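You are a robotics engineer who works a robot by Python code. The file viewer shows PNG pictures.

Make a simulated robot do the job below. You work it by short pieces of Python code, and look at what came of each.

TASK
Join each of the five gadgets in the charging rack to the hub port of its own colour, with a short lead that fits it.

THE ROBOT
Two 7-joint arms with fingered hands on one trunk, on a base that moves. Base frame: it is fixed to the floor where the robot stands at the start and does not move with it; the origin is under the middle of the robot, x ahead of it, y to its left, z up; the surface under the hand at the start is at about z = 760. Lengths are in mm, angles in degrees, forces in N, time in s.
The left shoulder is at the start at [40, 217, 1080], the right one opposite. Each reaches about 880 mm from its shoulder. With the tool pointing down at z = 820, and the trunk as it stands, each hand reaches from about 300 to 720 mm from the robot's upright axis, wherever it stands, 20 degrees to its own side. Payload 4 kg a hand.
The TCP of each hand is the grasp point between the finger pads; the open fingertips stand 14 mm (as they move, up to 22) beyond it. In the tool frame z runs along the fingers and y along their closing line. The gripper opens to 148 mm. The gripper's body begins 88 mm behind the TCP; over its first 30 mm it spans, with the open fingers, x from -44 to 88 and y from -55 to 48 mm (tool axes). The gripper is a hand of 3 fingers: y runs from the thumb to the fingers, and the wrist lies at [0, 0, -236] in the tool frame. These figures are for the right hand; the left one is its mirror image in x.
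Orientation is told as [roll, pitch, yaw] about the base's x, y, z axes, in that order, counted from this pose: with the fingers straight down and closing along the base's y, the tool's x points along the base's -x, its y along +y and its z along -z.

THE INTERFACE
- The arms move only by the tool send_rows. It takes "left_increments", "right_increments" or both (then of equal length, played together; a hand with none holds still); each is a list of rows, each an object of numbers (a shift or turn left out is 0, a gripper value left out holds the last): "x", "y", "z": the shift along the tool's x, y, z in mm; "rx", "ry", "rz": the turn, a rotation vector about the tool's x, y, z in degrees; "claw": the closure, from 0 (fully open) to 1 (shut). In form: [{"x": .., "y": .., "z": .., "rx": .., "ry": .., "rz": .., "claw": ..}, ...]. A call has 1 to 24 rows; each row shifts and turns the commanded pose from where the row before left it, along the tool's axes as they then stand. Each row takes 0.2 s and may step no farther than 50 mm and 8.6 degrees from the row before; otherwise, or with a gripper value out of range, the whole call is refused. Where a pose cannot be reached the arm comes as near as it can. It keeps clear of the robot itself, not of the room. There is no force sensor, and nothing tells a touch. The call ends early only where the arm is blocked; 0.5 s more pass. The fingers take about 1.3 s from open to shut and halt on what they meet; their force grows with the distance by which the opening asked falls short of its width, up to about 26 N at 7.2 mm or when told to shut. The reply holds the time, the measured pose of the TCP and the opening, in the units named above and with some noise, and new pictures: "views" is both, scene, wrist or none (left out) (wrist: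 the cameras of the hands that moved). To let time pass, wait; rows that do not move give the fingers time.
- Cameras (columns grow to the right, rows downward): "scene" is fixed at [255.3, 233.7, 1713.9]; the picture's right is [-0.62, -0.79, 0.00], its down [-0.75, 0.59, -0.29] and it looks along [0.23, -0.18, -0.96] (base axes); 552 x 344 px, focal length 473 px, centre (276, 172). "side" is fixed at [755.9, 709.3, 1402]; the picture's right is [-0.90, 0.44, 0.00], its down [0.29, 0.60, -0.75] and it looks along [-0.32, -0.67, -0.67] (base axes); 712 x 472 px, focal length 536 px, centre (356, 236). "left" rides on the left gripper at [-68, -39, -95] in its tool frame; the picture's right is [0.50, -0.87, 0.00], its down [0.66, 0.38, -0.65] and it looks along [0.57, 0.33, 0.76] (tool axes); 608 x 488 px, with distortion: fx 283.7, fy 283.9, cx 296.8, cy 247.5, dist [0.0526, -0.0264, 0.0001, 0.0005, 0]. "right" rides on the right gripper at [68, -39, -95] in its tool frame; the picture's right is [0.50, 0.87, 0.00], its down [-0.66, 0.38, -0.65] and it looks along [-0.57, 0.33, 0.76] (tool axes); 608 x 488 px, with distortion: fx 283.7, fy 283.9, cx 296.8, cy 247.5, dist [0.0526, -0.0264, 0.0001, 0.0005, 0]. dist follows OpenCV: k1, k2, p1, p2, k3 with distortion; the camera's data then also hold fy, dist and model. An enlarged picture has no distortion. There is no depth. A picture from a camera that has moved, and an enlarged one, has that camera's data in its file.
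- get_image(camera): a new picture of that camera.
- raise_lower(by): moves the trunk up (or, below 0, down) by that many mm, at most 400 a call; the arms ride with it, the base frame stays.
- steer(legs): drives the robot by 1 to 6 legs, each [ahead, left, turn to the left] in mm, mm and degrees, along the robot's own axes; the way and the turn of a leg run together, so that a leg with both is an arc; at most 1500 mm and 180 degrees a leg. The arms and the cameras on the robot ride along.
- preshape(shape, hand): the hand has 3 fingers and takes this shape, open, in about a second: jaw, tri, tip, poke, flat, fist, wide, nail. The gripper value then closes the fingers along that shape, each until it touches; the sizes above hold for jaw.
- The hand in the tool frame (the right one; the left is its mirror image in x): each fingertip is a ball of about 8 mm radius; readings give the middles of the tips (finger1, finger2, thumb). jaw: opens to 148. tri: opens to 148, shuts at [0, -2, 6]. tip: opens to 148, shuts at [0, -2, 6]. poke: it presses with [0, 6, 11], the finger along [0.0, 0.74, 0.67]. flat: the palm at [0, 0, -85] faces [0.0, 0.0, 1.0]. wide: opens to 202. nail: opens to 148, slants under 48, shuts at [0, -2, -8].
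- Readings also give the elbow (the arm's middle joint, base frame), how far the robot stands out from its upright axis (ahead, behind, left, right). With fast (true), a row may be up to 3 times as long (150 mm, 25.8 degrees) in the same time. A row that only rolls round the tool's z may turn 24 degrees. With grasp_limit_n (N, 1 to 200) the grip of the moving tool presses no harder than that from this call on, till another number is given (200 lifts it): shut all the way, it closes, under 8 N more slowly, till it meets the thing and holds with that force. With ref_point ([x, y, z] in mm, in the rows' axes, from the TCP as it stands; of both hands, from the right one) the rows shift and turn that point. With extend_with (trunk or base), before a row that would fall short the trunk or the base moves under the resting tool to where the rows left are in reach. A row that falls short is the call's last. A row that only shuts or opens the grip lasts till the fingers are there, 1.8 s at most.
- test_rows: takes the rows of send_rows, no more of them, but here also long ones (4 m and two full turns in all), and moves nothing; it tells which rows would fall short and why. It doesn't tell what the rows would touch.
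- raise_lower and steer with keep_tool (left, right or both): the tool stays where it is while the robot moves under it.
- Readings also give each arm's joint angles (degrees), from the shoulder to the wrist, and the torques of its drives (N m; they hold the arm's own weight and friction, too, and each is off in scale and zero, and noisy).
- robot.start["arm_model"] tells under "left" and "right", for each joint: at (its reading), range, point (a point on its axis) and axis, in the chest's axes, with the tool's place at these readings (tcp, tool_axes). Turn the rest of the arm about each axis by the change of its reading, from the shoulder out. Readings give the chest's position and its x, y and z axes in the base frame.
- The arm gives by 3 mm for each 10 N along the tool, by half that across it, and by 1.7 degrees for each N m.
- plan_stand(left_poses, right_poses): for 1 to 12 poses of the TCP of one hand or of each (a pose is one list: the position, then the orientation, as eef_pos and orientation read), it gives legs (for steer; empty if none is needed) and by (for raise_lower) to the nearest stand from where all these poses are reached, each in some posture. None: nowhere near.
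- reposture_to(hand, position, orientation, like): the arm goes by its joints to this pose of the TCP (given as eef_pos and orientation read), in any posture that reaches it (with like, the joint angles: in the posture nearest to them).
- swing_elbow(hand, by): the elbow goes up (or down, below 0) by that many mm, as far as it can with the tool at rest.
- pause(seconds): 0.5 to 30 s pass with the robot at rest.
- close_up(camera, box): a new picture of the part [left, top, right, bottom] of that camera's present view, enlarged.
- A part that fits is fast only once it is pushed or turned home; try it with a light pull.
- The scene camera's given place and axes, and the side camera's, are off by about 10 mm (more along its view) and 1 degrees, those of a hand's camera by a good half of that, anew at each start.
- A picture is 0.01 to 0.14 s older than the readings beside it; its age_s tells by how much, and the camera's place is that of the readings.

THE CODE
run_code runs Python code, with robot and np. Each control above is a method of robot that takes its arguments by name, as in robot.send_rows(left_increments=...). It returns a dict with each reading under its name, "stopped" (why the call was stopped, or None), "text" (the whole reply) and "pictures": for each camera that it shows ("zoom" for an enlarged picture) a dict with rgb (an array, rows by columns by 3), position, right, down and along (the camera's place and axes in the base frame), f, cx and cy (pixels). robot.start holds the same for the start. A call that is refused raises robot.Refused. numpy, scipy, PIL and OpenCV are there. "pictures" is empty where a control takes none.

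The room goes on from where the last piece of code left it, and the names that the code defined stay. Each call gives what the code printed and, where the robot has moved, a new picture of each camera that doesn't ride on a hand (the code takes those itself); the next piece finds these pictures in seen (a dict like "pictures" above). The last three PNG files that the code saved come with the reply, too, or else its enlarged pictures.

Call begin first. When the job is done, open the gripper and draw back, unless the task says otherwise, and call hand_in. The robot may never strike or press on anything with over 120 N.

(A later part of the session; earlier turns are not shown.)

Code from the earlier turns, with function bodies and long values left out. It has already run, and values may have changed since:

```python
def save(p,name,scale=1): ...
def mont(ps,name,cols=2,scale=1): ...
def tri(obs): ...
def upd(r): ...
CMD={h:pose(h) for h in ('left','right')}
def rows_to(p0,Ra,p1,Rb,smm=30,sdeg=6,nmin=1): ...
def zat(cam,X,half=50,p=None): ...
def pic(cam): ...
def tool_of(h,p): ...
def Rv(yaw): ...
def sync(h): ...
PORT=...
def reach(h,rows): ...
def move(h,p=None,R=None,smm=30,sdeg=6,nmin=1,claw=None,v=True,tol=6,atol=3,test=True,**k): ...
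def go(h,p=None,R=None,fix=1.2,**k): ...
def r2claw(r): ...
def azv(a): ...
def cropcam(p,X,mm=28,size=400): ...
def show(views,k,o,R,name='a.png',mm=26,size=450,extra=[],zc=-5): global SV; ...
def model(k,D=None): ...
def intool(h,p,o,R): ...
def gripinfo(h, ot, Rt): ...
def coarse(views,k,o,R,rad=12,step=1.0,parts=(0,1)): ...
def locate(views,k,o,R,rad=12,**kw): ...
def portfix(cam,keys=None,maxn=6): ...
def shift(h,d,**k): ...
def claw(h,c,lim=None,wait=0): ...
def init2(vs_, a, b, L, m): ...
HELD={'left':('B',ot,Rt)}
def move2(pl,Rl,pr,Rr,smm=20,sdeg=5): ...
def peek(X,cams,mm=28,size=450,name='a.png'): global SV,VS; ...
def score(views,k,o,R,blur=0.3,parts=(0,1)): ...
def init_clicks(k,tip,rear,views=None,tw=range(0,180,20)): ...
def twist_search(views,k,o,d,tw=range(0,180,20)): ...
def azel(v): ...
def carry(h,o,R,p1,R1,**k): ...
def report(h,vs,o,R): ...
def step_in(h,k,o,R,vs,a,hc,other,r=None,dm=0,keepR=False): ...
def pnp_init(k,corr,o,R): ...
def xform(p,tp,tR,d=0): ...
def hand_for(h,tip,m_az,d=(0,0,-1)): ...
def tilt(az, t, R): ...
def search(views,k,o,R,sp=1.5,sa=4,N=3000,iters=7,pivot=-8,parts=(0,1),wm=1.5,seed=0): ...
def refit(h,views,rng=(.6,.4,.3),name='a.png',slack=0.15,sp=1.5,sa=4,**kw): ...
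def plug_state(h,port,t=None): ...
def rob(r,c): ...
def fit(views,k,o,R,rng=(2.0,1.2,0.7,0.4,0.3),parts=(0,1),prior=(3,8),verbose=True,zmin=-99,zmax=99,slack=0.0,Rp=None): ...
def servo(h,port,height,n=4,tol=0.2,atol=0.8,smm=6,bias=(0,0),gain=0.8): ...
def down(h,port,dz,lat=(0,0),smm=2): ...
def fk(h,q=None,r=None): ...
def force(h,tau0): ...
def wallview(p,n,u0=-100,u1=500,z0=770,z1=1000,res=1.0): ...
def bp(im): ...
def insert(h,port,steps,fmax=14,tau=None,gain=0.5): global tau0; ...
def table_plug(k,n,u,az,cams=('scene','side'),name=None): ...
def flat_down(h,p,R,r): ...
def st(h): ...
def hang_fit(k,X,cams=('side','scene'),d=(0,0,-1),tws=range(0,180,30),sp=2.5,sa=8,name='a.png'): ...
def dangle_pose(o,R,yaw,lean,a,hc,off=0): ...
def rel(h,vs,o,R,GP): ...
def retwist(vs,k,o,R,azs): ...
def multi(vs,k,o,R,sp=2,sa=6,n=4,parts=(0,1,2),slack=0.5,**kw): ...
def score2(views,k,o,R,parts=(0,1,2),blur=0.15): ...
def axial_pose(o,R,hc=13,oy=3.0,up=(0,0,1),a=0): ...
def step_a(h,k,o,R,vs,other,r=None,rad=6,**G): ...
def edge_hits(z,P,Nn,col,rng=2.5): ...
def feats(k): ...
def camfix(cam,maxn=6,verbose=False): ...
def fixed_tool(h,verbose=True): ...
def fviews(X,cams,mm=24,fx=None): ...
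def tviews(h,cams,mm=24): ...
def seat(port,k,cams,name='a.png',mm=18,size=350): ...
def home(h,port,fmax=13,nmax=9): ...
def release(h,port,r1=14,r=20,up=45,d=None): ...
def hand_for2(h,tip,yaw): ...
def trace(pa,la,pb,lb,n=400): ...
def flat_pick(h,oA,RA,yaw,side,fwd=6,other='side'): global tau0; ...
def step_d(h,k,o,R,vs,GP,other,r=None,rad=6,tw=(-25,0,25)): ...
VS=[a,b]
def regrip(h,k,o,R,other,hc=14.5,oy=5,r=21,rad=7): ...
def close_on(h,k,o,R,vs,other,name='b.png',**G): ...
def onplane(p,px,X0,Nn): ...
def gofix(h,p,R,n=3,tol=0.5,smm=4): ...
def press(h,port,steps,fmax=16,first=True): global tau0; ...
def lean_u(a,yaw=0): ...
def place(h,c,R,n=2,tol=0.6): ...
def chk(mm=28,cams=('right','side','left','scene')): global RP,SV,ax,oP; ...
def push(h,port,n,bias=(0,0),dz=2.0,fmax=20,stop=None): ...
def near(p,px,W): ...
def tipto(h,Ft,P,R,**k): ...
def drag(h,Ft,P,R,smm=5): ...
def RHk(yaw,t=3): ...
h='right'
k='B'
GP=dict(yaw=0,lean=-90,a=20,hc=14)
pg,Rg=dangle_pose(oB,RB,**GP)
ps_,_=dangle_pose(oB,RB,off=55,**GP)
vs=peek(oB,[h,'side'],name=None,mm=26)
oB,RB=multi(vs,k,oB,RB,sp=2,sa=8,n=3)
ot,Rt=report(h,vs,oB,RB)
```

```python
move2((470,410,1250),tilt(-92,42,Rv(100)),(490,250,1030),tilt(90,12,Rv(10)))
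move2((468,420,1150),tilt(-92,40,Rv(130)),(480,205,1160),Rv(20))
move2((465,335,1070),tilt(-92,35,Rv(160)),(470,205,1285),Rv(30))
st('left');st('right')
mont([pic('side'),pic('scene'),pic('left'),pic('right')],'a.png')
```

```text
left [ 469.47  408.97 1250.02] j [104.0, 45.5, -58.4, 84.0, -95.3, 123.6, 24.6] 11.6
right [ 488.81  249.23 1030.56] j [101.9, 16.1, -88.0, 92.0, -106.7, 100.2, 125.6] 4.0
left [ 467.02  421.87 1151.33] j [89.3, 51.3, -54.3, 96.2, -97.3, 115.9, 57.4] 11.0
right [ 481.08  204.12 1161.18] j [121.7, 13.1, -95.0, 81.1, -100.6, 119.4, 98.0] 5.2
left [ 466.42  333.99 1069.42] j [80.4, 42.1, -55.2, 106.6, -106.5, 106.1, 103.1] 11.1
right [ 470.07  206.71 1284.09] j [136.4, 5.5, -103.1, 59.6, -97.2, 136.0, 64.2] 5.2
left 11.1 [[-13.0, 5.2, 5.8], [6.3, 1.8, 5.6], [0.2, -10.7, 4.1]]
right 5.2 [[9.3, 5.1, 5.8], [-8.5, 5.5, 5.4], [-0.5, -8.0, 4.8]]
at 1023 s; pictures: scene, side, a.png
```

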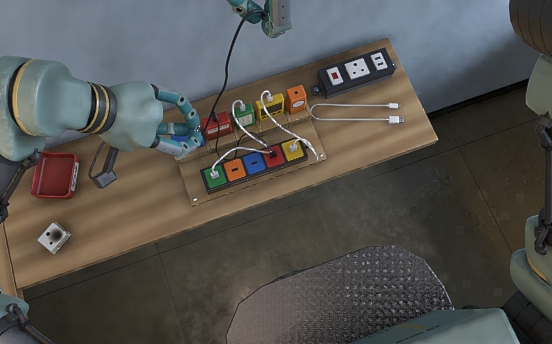

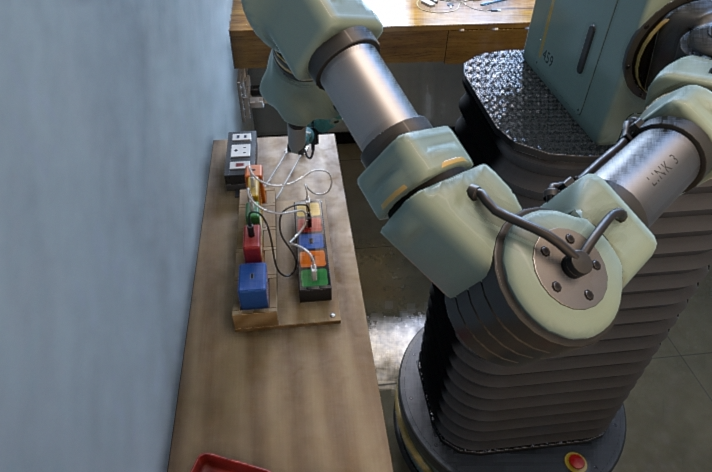

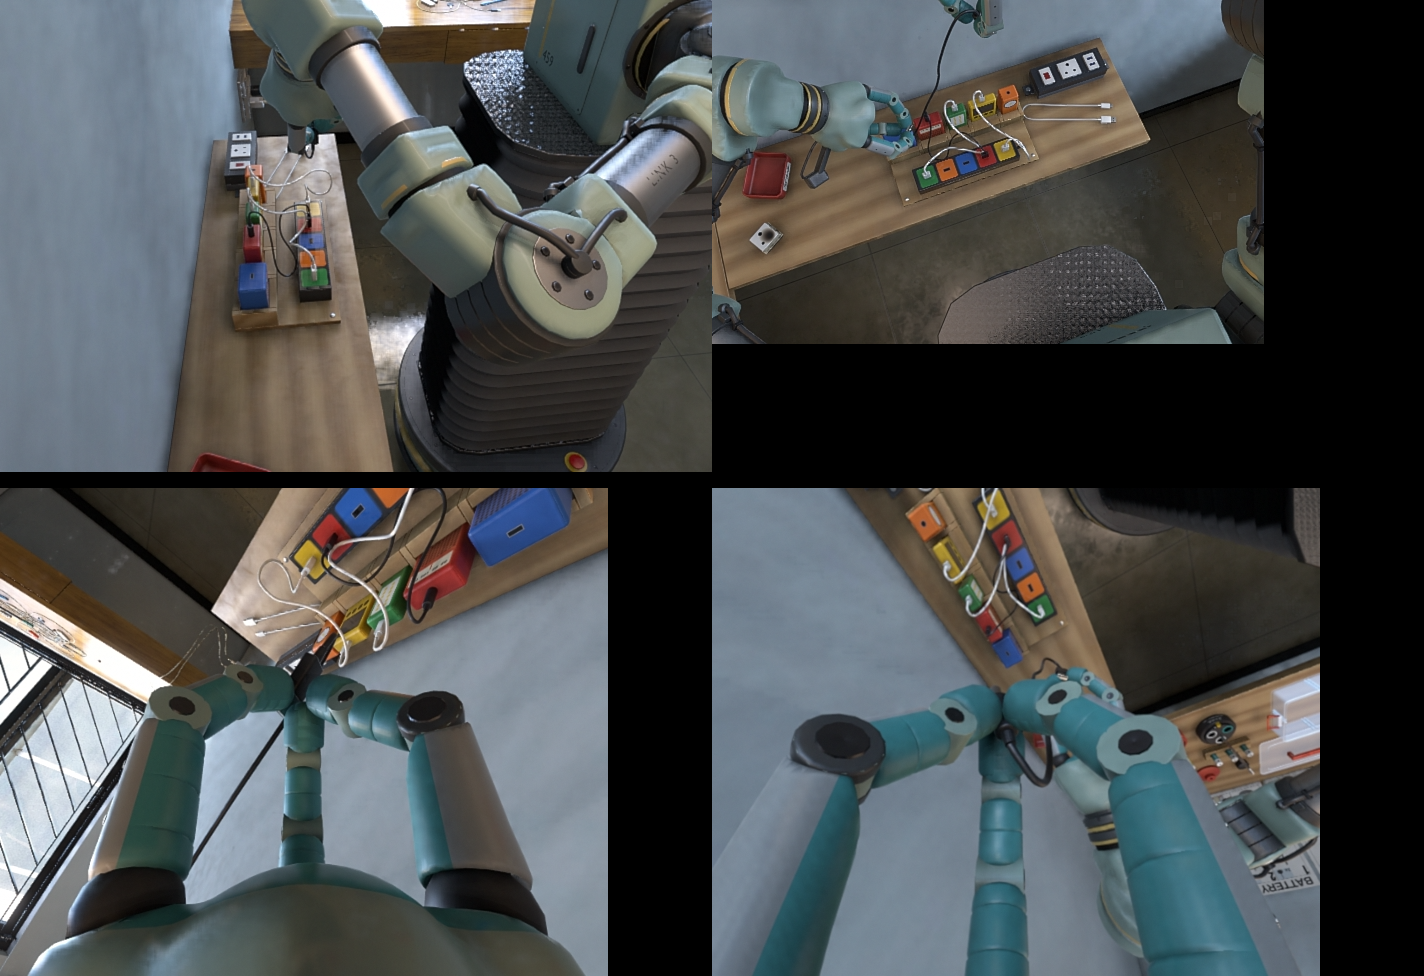

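```python
move2((468,275,1035),tilt(-92,45,Rv(165)),(470,210,1298),Rv(30))
claw('left',r2claw(40),20,wait=3)
sync('left'); move('left',CMD['left'][0]+[0,70,25],smm=10,v=False)
go('left',(455,400,1060),tilt(-90,55,Rv(180)))
upd(robot.pause(seconds=4))
mont([pic('side'),pic('scene'),pic('left'),pic('right')],'a.png')
```

```text
left [ 467.15  273.9  1036.01] j [69.5, 37.1, -50.8, 108.7, -107.3, 94.4, 113.5] 11.1
right [ 468.4   208.55 1298.07] j [137.9, 3.9, -104.8, 55.7, -97.1, 138.4, 59.9] 4.7
left width 64.6 [[-35.3, 19.4, 5.8], [34.9, 20.6, 6.2], [0.1, -39.4, 6.8]]
left at [ 456.12  400.68 1060.76] err [1.12 0.68 0.76] [0.04 0.02 0.13] j [60.0, 54.9, -38.7, 106.6, -89.8, 94.1, 109.7]
at 1039 s; pictures: scene, side, a.png
```

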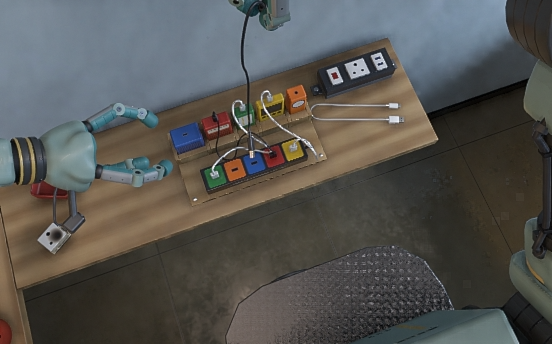

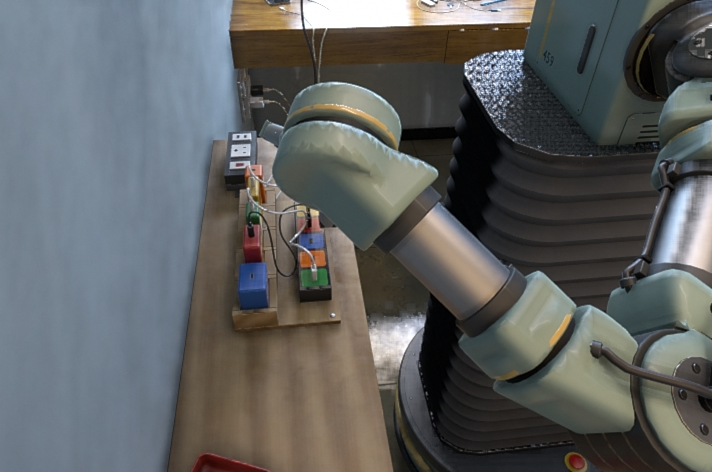

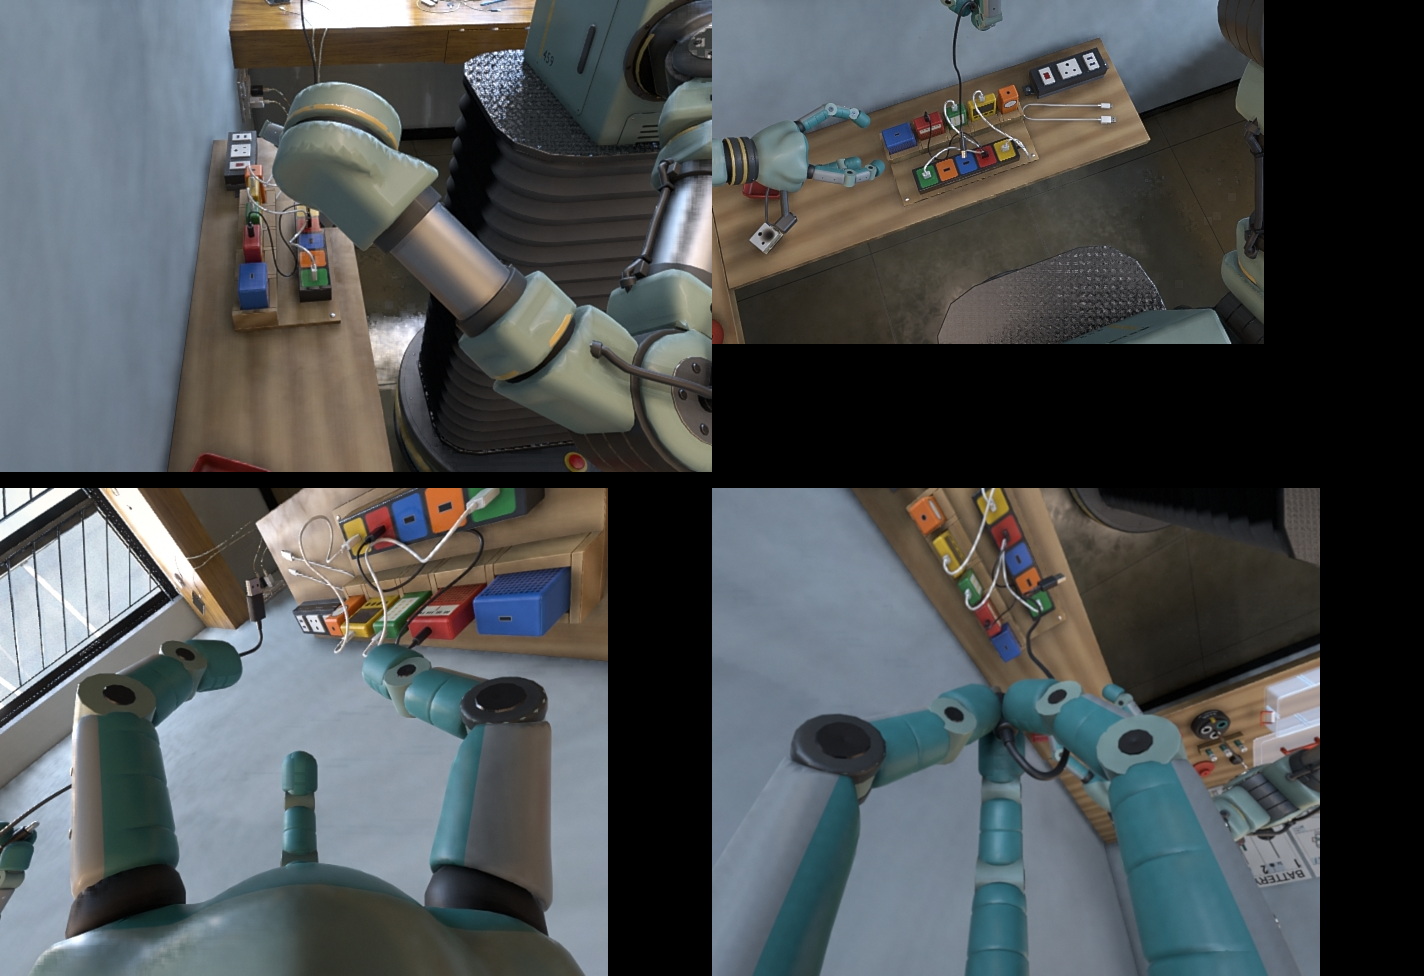

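```python
pl=pic('left'); pr=pic('right'); pc=pic('scene')
XA,er=tri([(pl,256,607-488),(pr,1048-712,583-488),(pc,251,143)]); print(XA,er)
peek(XA,['left','right','scene'],mm=32,size=450)
```

```text
[436.62 249.92 997.95] [0.67, 1.66, 1.17]
at 1039 s; pictures: a.png
```

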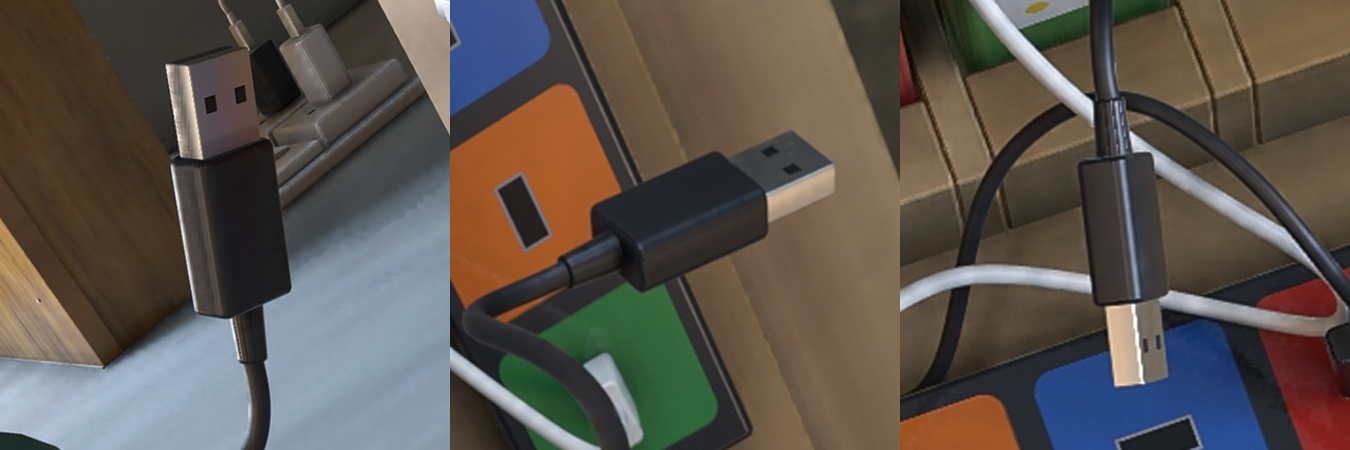

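```python
k='A'
oA,RA=init_clicks('A',{0:(208,57),1:(362,160),2:(240,378)},{0:(241,303),1:(168,247),2:(217,160)})
oA,RA=multi(VS,k,oA,RA,n=2,sp=1,sa=5); print(oA,'d',azel(RA[:,2]),'m',azel(RA[:,1]),'w',azel(RA[:,0])); show(VS,k,oA,RA,size=400)
```

```text
[417.1  254.67 989.01] [0.81, 0.95, 0.23] [ 445.49  247.89 1001.32] [1.15, 0.79, 0.42] 31.680961346862926
[(np.float64(6.5), 60), (np.float64(6.4), 40), (np.float64(6.4), 20), (np.float64(6.4), 80)]
fit n [139, 66, 133] inl [0.91, 0.86, 0.78] sd [0.07 0.43 0.17 0.36 0.21 0.21] moved [ 0.03 -0.09 -0.02] [ 0.18 -0.14  0.33] ('off', [[-0.1, -0.1, -0.1], [-0.8, 0.4, -0.3]])
[4.96, 4.85]
[427.45 252.15 992.98] d [166.9 -21.8] m [ 70.4 -15.9] w [127.2  62.5]
at 1039 s; pictures: a.png
```

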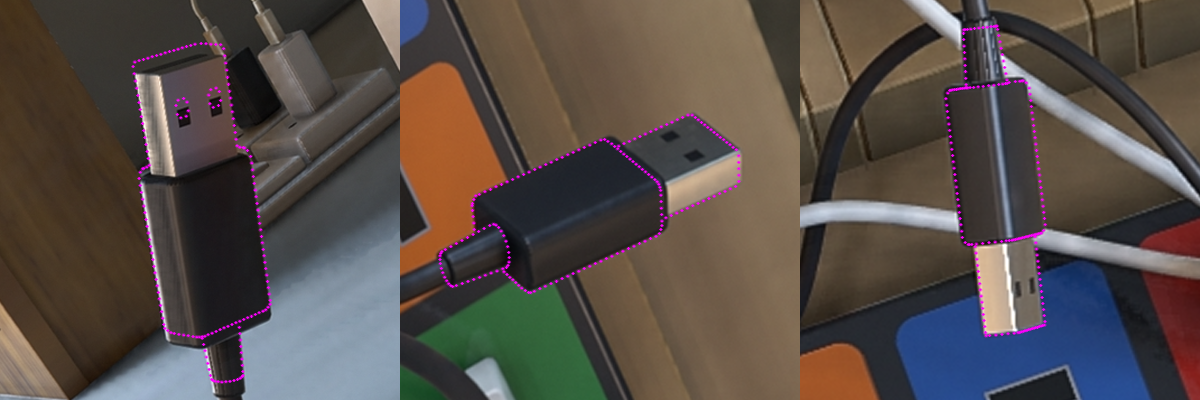

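```python
oA,RA=carry('right',oA,RA,(472,238,1296),Rv(143),smm=8,sdeg=3.5)
upd(robot.pause(seconds=4)); print(oA,azel(RA[:,2]))
peek(oA,['left','right','scene'],mm=45,size=450)
```

```text
right at [ 472.27  238.04 1296.66] err [0.27 0.04 0.66] [ 0.06  0.11 -0.05] j [138.6, -1.5, -109.0, 49.8, -92.7, 137.5, -54.3]
[447.75 183.43 991.44] [-80.4 -21.8]
at 1052 s; pictures: scene, side, a.png
```

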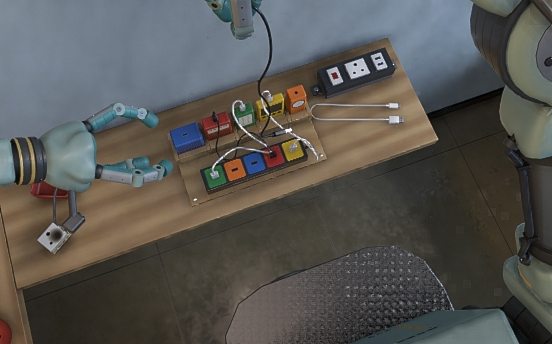

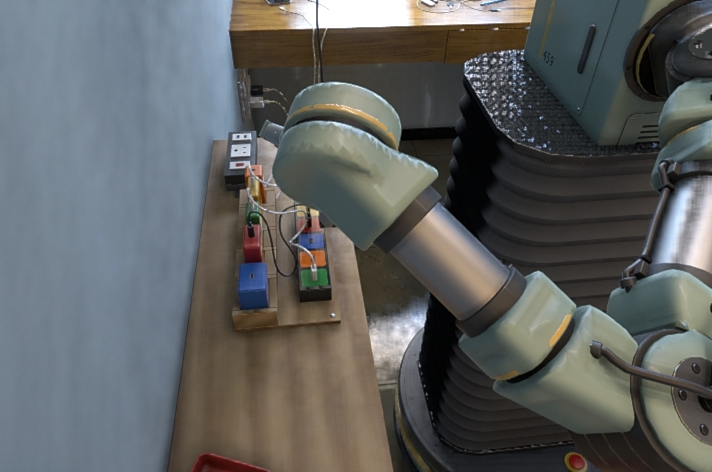

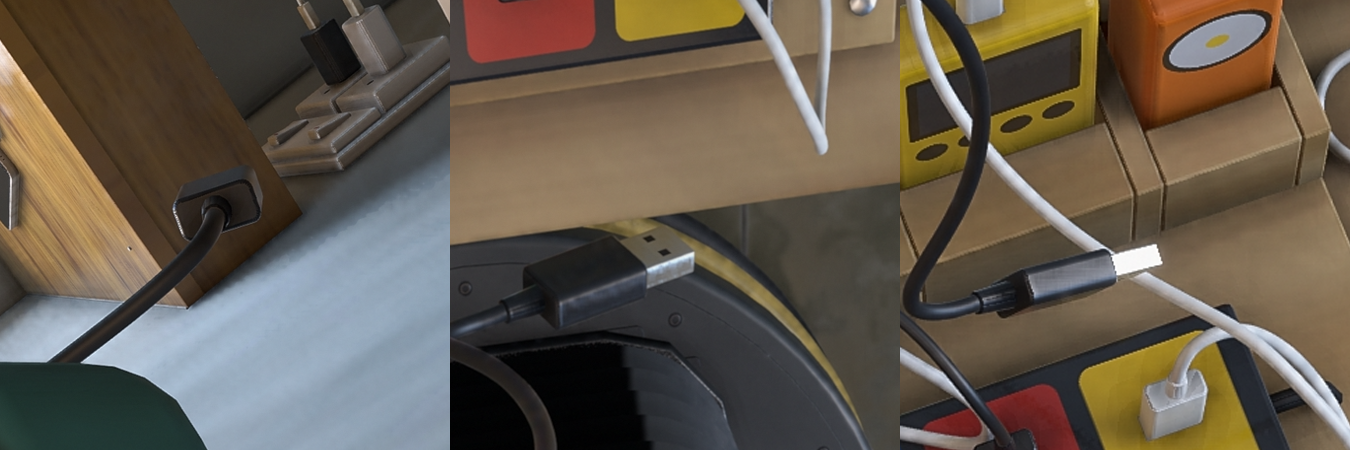

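```python
h='left'; k='A'
oA=coarse(VS,k,oA,RA,12); oA,RA=multi(VS,k,oA,RA,n=3,sp=1.5,sa=7); print(oA,'d',azel(RA[:,2]),'m',azel(RA[:,1]),'w',azel(RA[:,0])); show(VS,k,oA,RA,size=400)
G=dict(hc=26.5,oy=0.5)
pg,Rg=axial_pose(oA,RA,**G); print(pg,Rg, 'cam',pg+Rg@[-68,-39,-95])
sync(h); print(reach(h,rows_to(*CMD[h],pg-55*Rg[:,2],Rg,1e4,1e3,12)))
```

```text
coarse [-5. 10.  2.] 5.5
[4.69, 4.56, 4.51]
[441.14 192.86 991.47] d [-85.  -24.2] m [177.9 -15.3] w [-121.4   60.8]
[ 438.69  222.6  1004.36] [[ 0.96 -0.25  0.08]
 [-0.03 -0.42 -0.91]
 [ 0.26  0.87 -0.41]] cam [375.53 327.53 991.34]
(True, 'every row is in reach')
at 1052 s; pictures: scene, side, a.png
```

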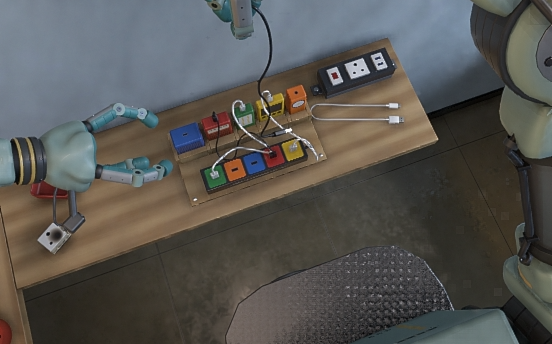

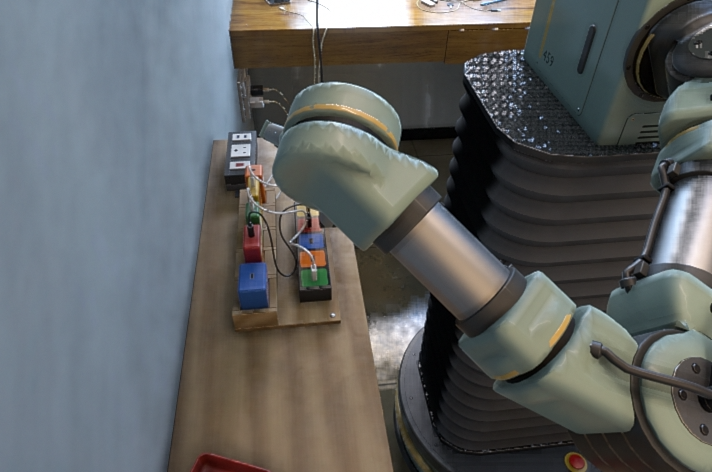

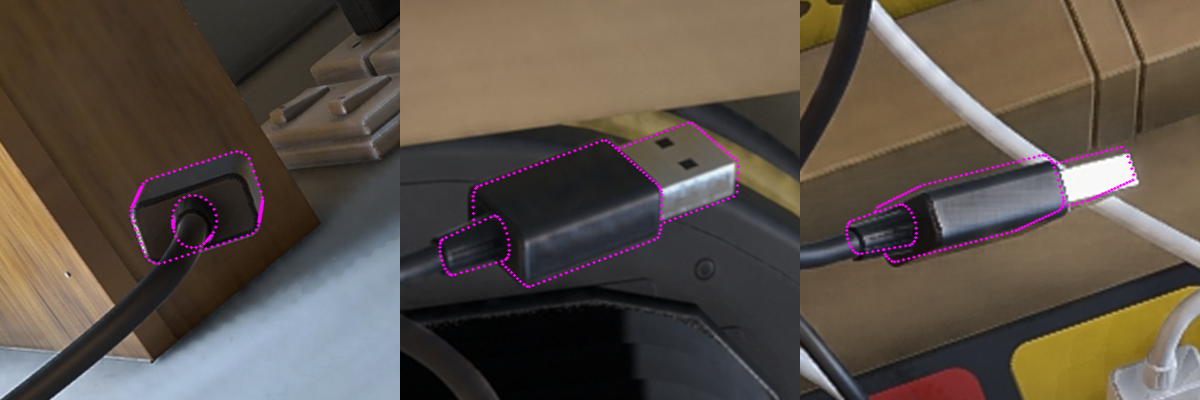

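```python
claw(h,r2claw(36))
go(h,pg-55*Rg[:,2],Rg,smm=15)
upd(robot.pause(seconds=1.5))
vs=peek(oA,[h,'right','scene'],name=None,mm=30)
oA,RA=locate(vs,k,oA,RA,rad=5,slack=0.7); oA,RA=multi(vs,k,oA,RA,n=2,sp=1); print(oA,azel(RA[:,2]),azel(RA[:,0]))
oA,RA,vs=step_a(h,k,oA,RA,vs,['scene'],r=20,**G)
```

```text
left width 57.4 [[-31.0, 18.0, 4.9], [31.4, 18.2, 6.2], [0.2, -35.9, 4.6]]
left at [ 434.32  272.03 1027.51] err [-0.01 -0.54  0.59] [-0.34  0.2   0.18] j [47.7, 43.5, -38.0, 121.7, -100.1, 70.2, 118.6]
coarse [0. 0. 0.] 7.6
fit n [160, 125, 132] inl [0.82, 0.73, 0.76] sd [0.16 0.42 0.08 0.21 0.34 0.2 ] moved [ 0.04 -0.12  0.7 ] [-0.32 -0.19  0.15] ('off', [[0.2, 0.2, -0.3], [-1.0, -0.0, -0.4]])
[4.75, 4.73]
[441.26 192.65 992.16] [-85.1 -24. ] [-121.1   61.2]
coarse [-1.  1.  0.] 8.9
fit n [138, 131] inl [0.81, 0.85] sd [0.23 0.49 0.06 0.27 0.43 0.27] moved [ 0.71 -0.99  0.42] [-0.22 -1.21 -0.32] ('off', [[-0.9, 0.1, -0.4]])
[5.25, 5.19]
goal in tool axes [-0.95 -0.46 -0.83] [-0.73  0.23  0.94]
at 1064 s; pictures: scene, side, a.png
```

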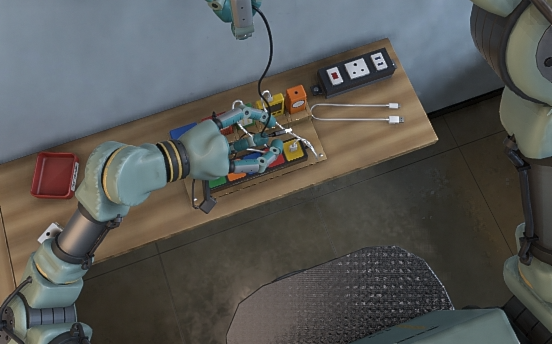

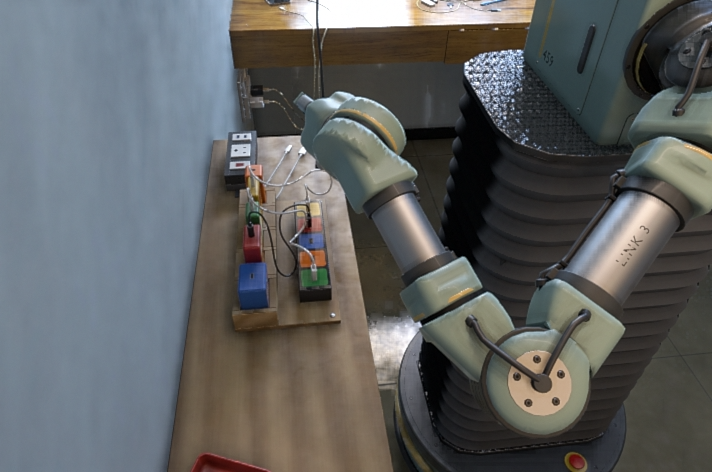

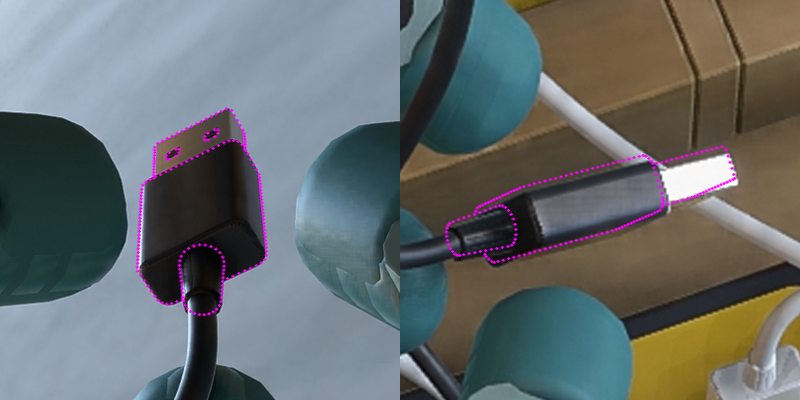

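```python
pg,Rg=axial_pose(oA,RA,**G); tp,tR=tool_of(h,vs[0])
if np.linalg.norm(pg-tp)>1.0: shift(h,(pg-tp)*0.8)
claw(h,1.0,6,wait=3); claw(h,1.0,11,wait=3)
vs=peek(oA,[h,'scene','right'],mm=24,name=None)
oA,RA=multi(vs,k,oA,RA,sp=2,sa=7,n=3)
ot,Rt=report(h,vs,oA,RA); print(gripinfo(h,ot,Rt),Rt[:,2]); show(vs,k,oA,RA,size=400,mm=24)
HELD[h]=(k,ot,Rt)
```

```text
left width 0.3 [[-7.4, 5.3, 6.4], [6.2, 4.0, 7.0], [-0.7, -8.4, 6.8]]
left width 0.3 [[-3.8, 5.2, 6.6], [6.0, 2.8, 6.9], [-0.7, -8.4, 6.8]]
[3.23, 3.12, 2.03]
o [439.56 192.13 986.09] d [-84.9 -25.2] m [170.3 -28.5] | tool [-1.12 -2.2  36.71] rot [ 0.67 -0.64 45.12] | tips mid [  1.2   -1.82 -29.98]
[[  7.47   0.94 -30.2 ]
 [  2.6   -7.9  -29.92]
 [ -6.47   1.49 -29.82]] [-0.01 -0.01  1.  ]
at 1068 s; pictures: scene, side, a.png
```

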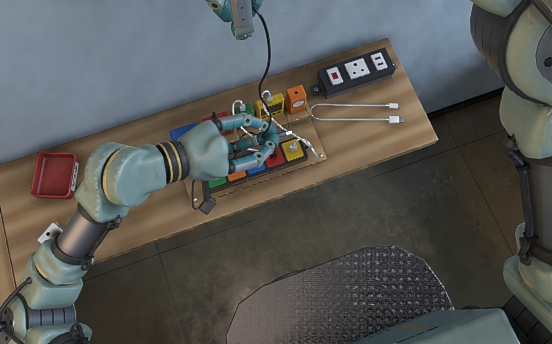

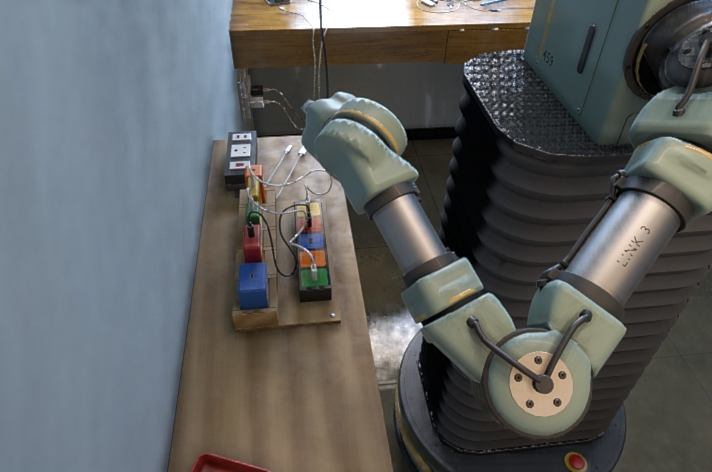

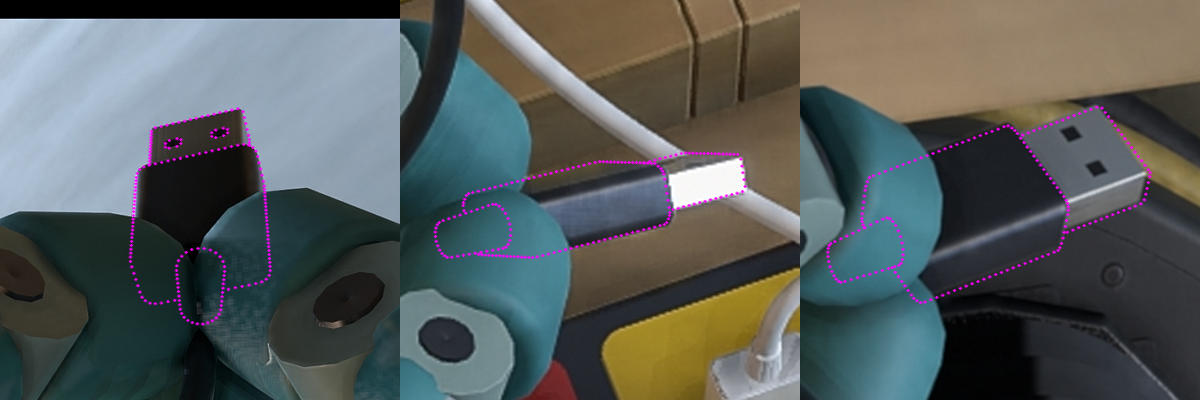

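```python
HELD.pop(h)
oA,RA,vs=regrip(h,k,oA,RA,['scene'],hc=15.5,oy=5,r=21)
print(oA,azel(RA[:,2]),azel(RA[:,0]))
```

```text
left width 27.1 [[-19.0, 11.0, 6.3], [18.0, 10.8, 6.8], [-0.1, -22.2, 5.5]]
coarse [ 3. -2.  4.] 6.0
[6.32, 6.31, 6.27]
coarse [0. 0. 0.] 9.4
fit n [127, 124] inl [0.88, 0.78] sd [0.26 0.55 0.05 0.27 0.42 0.27] moved [ 0.83 -0.6   0.33] [-0.44  0.25  0.42] ('off', [[-0.9, 0.3, -0.4]])
[5.29, 5.27]
goal in tool axes [-0.7   0.21 -0.23] [-0.55  0.61 -0.37]
[442.05 191.14 990.47] [-83.8 -22.9] [-123.3   61.3]
at 1073 s; pictures: scene, side, a.png
```

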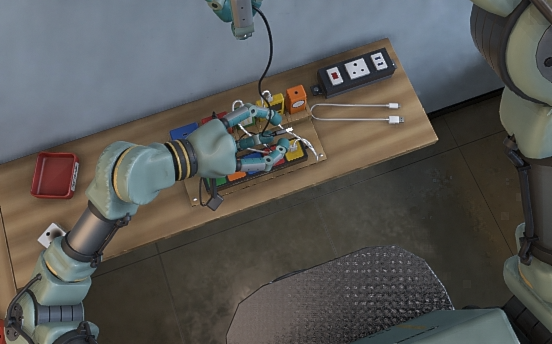

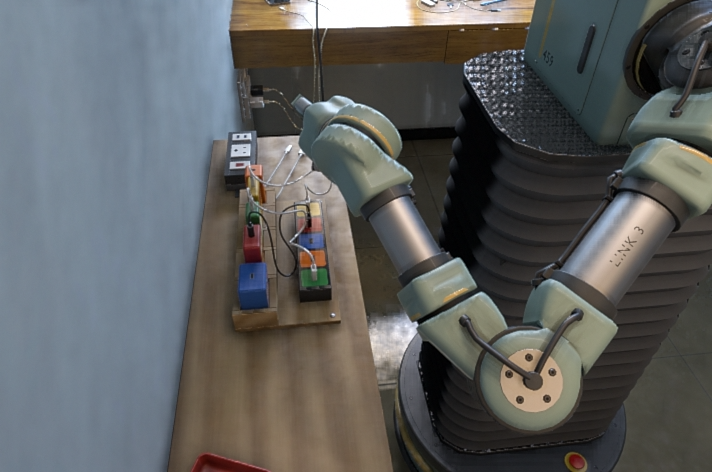

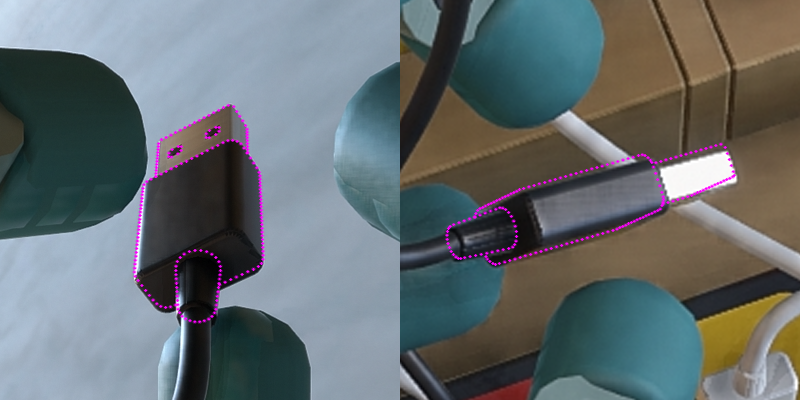

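```python
oA,RA=close_on(h,k,oA,RA,vs,['scene','right'],hc=15.5,oy=5,name='a.png')
```

```text
left width 5.9 [[-10.5, 4.9, 5.4], [10.4, 4.0, 5.8], [-0.4, -9.8, 4.5]]
left width 5.6 [[-8.7, 4.2, 6.0], [9.1, 3.9, 5.2], [0.3, -9.1, 5.2]]
[2.7, 2.69, 2.68]
o [443.68 192.89 990.17] d [-83.2 -26.3] m [179.1 -15.2] | tool [ 0.98  3.99 19.89] rot [ 2.87 -0.66 28.57] | tips mid [ -5.07   0.61 -14.19]
[[ -0.74   9.65 -13.89]
 [ -0.63  -8.15 -14.66]
 [-13.83   0.32 -14.01]] [ 0.   -0.05  1.  ]
at 1076 s; pictures: scene, side, a.png
```

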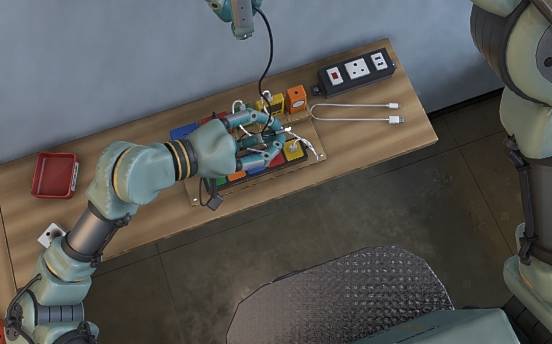

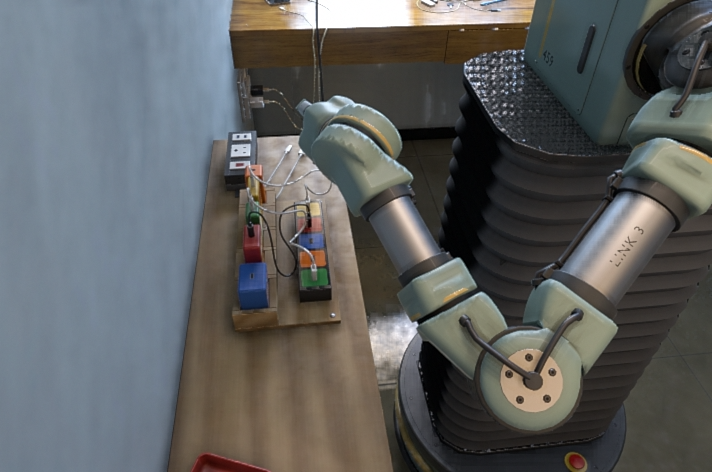

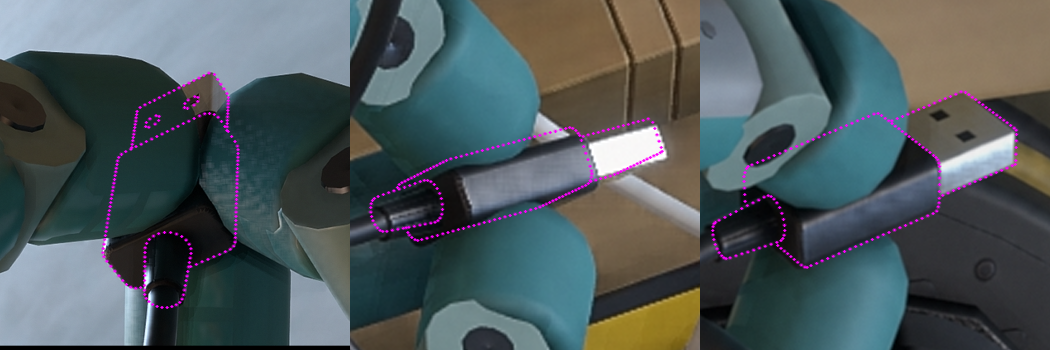

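```python
move2((462,255,1000),tilt(-75,40,Rv(192)),(488,140,1205),Rv(105))
move2((465,293,975),tilt(-72,12,Rv(185)),(478,90,1080),tilt(75,15,Rv(45)))
p,R=hand_for2('left',PORT['ho']+[0,0,45],182); print(p)
move2(p+[0,0,55],R,(440,80,1000),tilt(72,35,Rv(42)))
move2(p,R,(410,70,945),tilt(72,48,Rv(42)))
st('left');st('right')
TV=tviews('left',['left','side','right']); refit('left',TV)
mont([pic('left'),pic('right')],'b.png')
```

```text
left [ 461.2   252.91 1000.72] j [67.3, 35.4, -54.5, 120.1, -125.3, 92.4, 151.2] 5.3
right [ 488.67  140.89 1206.94] j [130.4, 18.1, -104.0, 77.6, -94.9, 121.6, 0.1] 3.7
left [465.67 293.18 974.11] j [85.2, 30.2, -74.4, 110.9, -127.7, 111.9, 138.8] 4.7
right [ 476.95   89.44 1078.54] j [110.1, 41.2, -90.7, 106.2, -100.8, 99.5, 80.4] 3.7
[467.26 290.3  873.39]
left [466.58 291.31 929.02] j [85.9, 25.2, -83.2, 105.2, -129.2, 113.5, 130.8] 4.8
right [439.68  79.74 999.92] j [89.5, 59.0, -82.3, 124.8, -102.3, 72.1, 93.7] 3.7
left [466.42 291.28 873.2 ] j [80.0, 25.0, -85.4, 104.1, -133.1, 108.9, 132.1] 4.7
right [411.71  69.83 944.62] j [72.0, 69.7, -80.7, 130.0, -98.7, 47.8, 88.8] 3.6
left 4.7 [[-9.0, 4.8, 6.5], [9.1, 5.1, 5.6], [-0.3, -8.6, 5.8]]
right 3.6 [[8.7, 5.4, 5.6], [-8.9, 6.1, 5.4], [-0.4, -7.8, 5.0]]
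left fix [ 0.15  0.35  0.17 -0.11  0.03  0.08] ['hg', 'ho', 'gb', 'hb', 'hr', 'hy'] 341 sd [0.07 0.05 0.07]
right fix [-0.49 -0.23  0.05  0.06  0.02  0.03] ['go', 'hy', 'hr', 'hb', 'ho', 'hg'] 384 sd [0.13 0.11 0.13]
search [-5.31 -0.58  1.31  2.27 -0.82  2.25] 2.6
fit n [29, 20, 91] inl [0.76, 0.6, 0.78] sd [0.1  0.18 0.15 0.79 0.41 0.55] moved [ 0.29 -0.41  0.28] [-1.   -1.52 -0.66] ('off', [[0.1, 0.0, -0.0], [0.1, -0.0, -0.1]])
left held [ 2.03 -1.92 21.19] axis [ 0.01 -0.05  1.  ] m [-179.7    0.8] tip [ 2.2  -2.5  33.17]
at 1085 s; pictures: scene, side, a.png, b.png
```

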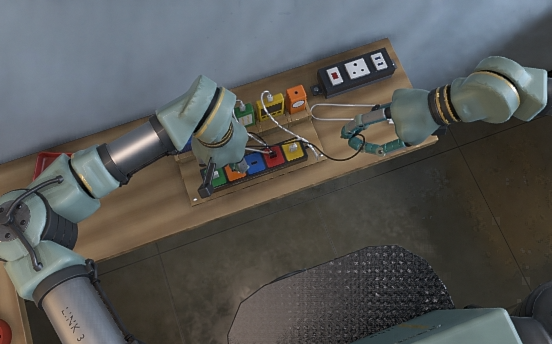

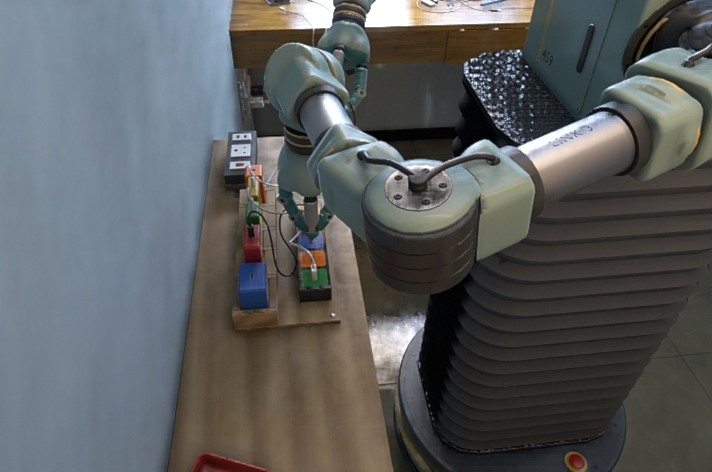

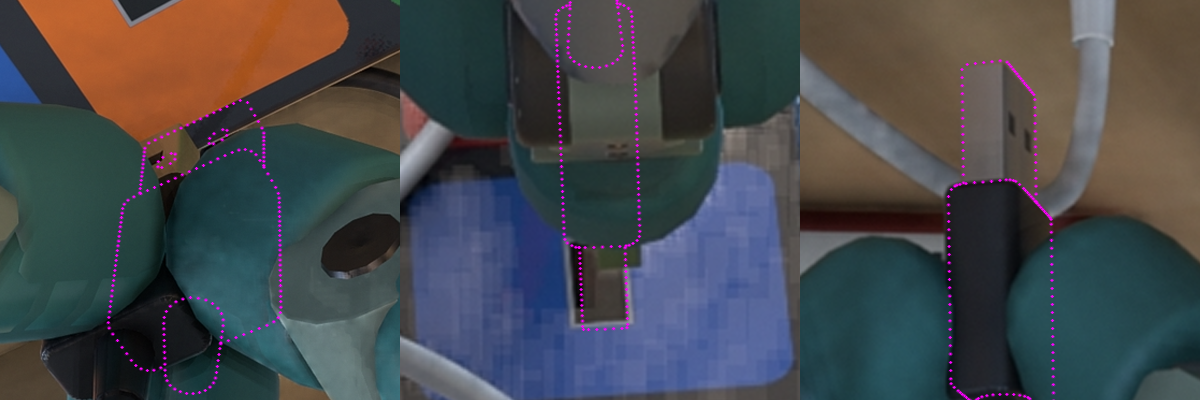

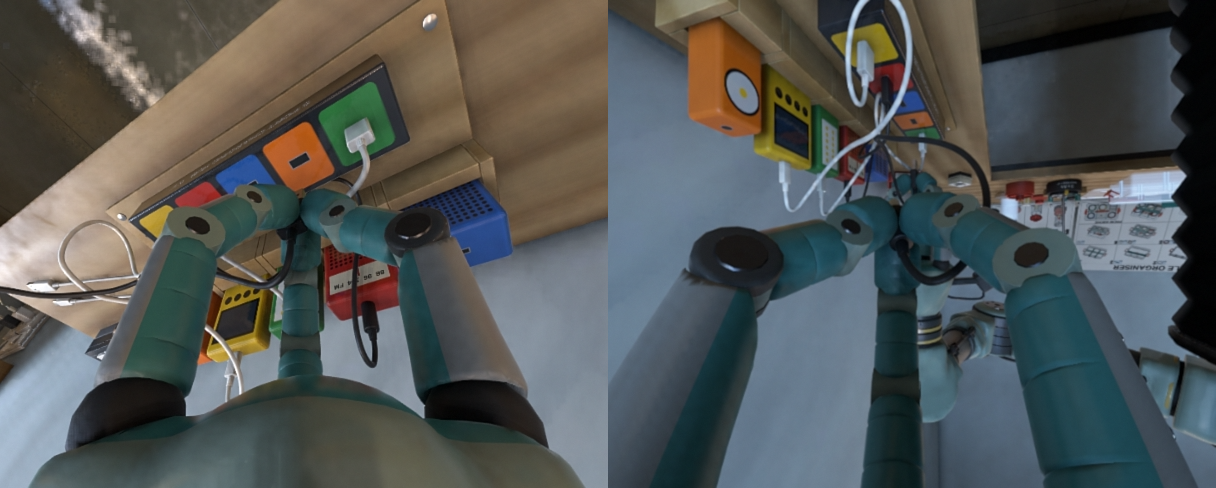

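```python
k,ot,Rt=HELD['left']; ot=np.array([0.6,4.5,20.5])
ot,Rt=multi(TV,k,ot,Rt,sp=0.8,sa=3,n=4,slack=0.2); ot,Rt=fit(TV,k,ot,Rt,rng=(.5,.3),slack=0.2,parts=(0,1,2)); print(ot,Rt[:,2],azel(Rt[:,1]))
HELD['left']=(k,ot,Rt); show(TV,k,ot,Rt,mm=22,size=500,zc=-5)
```

```text
[2.03, 2.02, 1.98, 1.96]
fit n [80, 19, 90] inl [0.82, 0.63, 0.77] sd [0.09 0.08 0.15 0.17 0.12 0.62] moved [-0.01  0.   -0.02] [ 0.    0.02 -0.18] ('off', [[0.1, -0.0, 0.0], [0.1, 0.0, -0.1]])
[ 0.32  4.6  19.13] [ 0.   -0.04  1.  ] [-179.6    0.2]
at 1085 s; pictures: a.png
```

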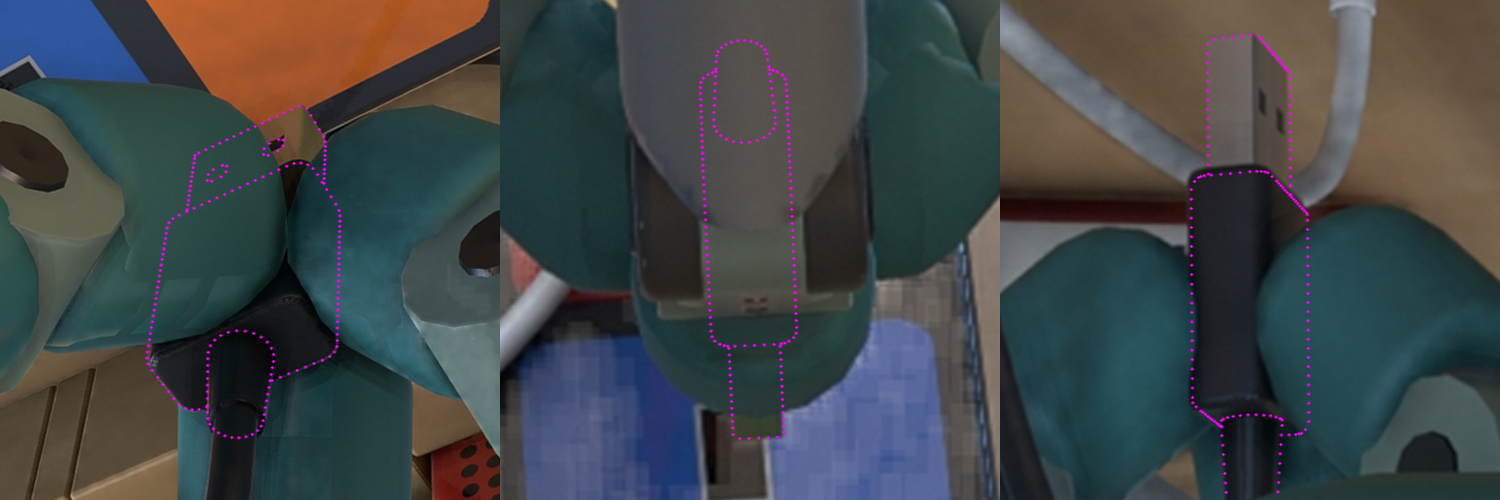

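```python
servo('left','ho',9,n=2)
TV=tviews('left',['left','side','right']); refit('left',TV,sp=0,prior=(0.3,0.7),parts=(0,1,2))
st('left'); mont([pic('left'),zat('side',PORT['ho']+[0,0,30],half=70)],'b.png')
```

```text
tip-port [-1.33  0.46 45.84] ang [-0.82 -0.19 -1.99]
 tip-port [ 0.92 -0.35  8.27] ang [0.34 0.33 0.26]
 tip-port [-0.16 -0.16  8.89] ang [0.3  0.35 0.23]
left fix [ 0.16  0.66  0.13 -0.01  0.03  0.  ] ['hg', 'ho', 'hb', 'gb', 'hr', 'hy'] 241 sd [0.03 0.04 0.06]
right fix [-0.29 -0.16  0.18  0.03  0.06  0.05] ['go', 'hy', 'hr', 'hb', 'ho', 'gb'] 344 sd [0.13 0.12 0.13]
fit n [94, 25, 70] inl [0.82, 0.4, 0.61] sd [0.07 0.06 0.12 0.15 0.15 0.48] moved [0.03 0.02 0.06] [ 0.16 -0.2  -0.31] ('off', [[-0.1, -0.0, 0.0], [0.1, 0.0, -0.0]])
left held [ 0.35  4.62 19.2 ] axis [ 0.   -0.04  1.  ] m [-179.9    0. ] tip [ 0.36  4.12 31.19]
left 4.8 [[-9.0, 4.8, 6.5], [9.1, 5.1, 5.6], [-0.3, -8.6, 5.8]]
at 1088 s; pictures: scene, side, a.png, b.png
```

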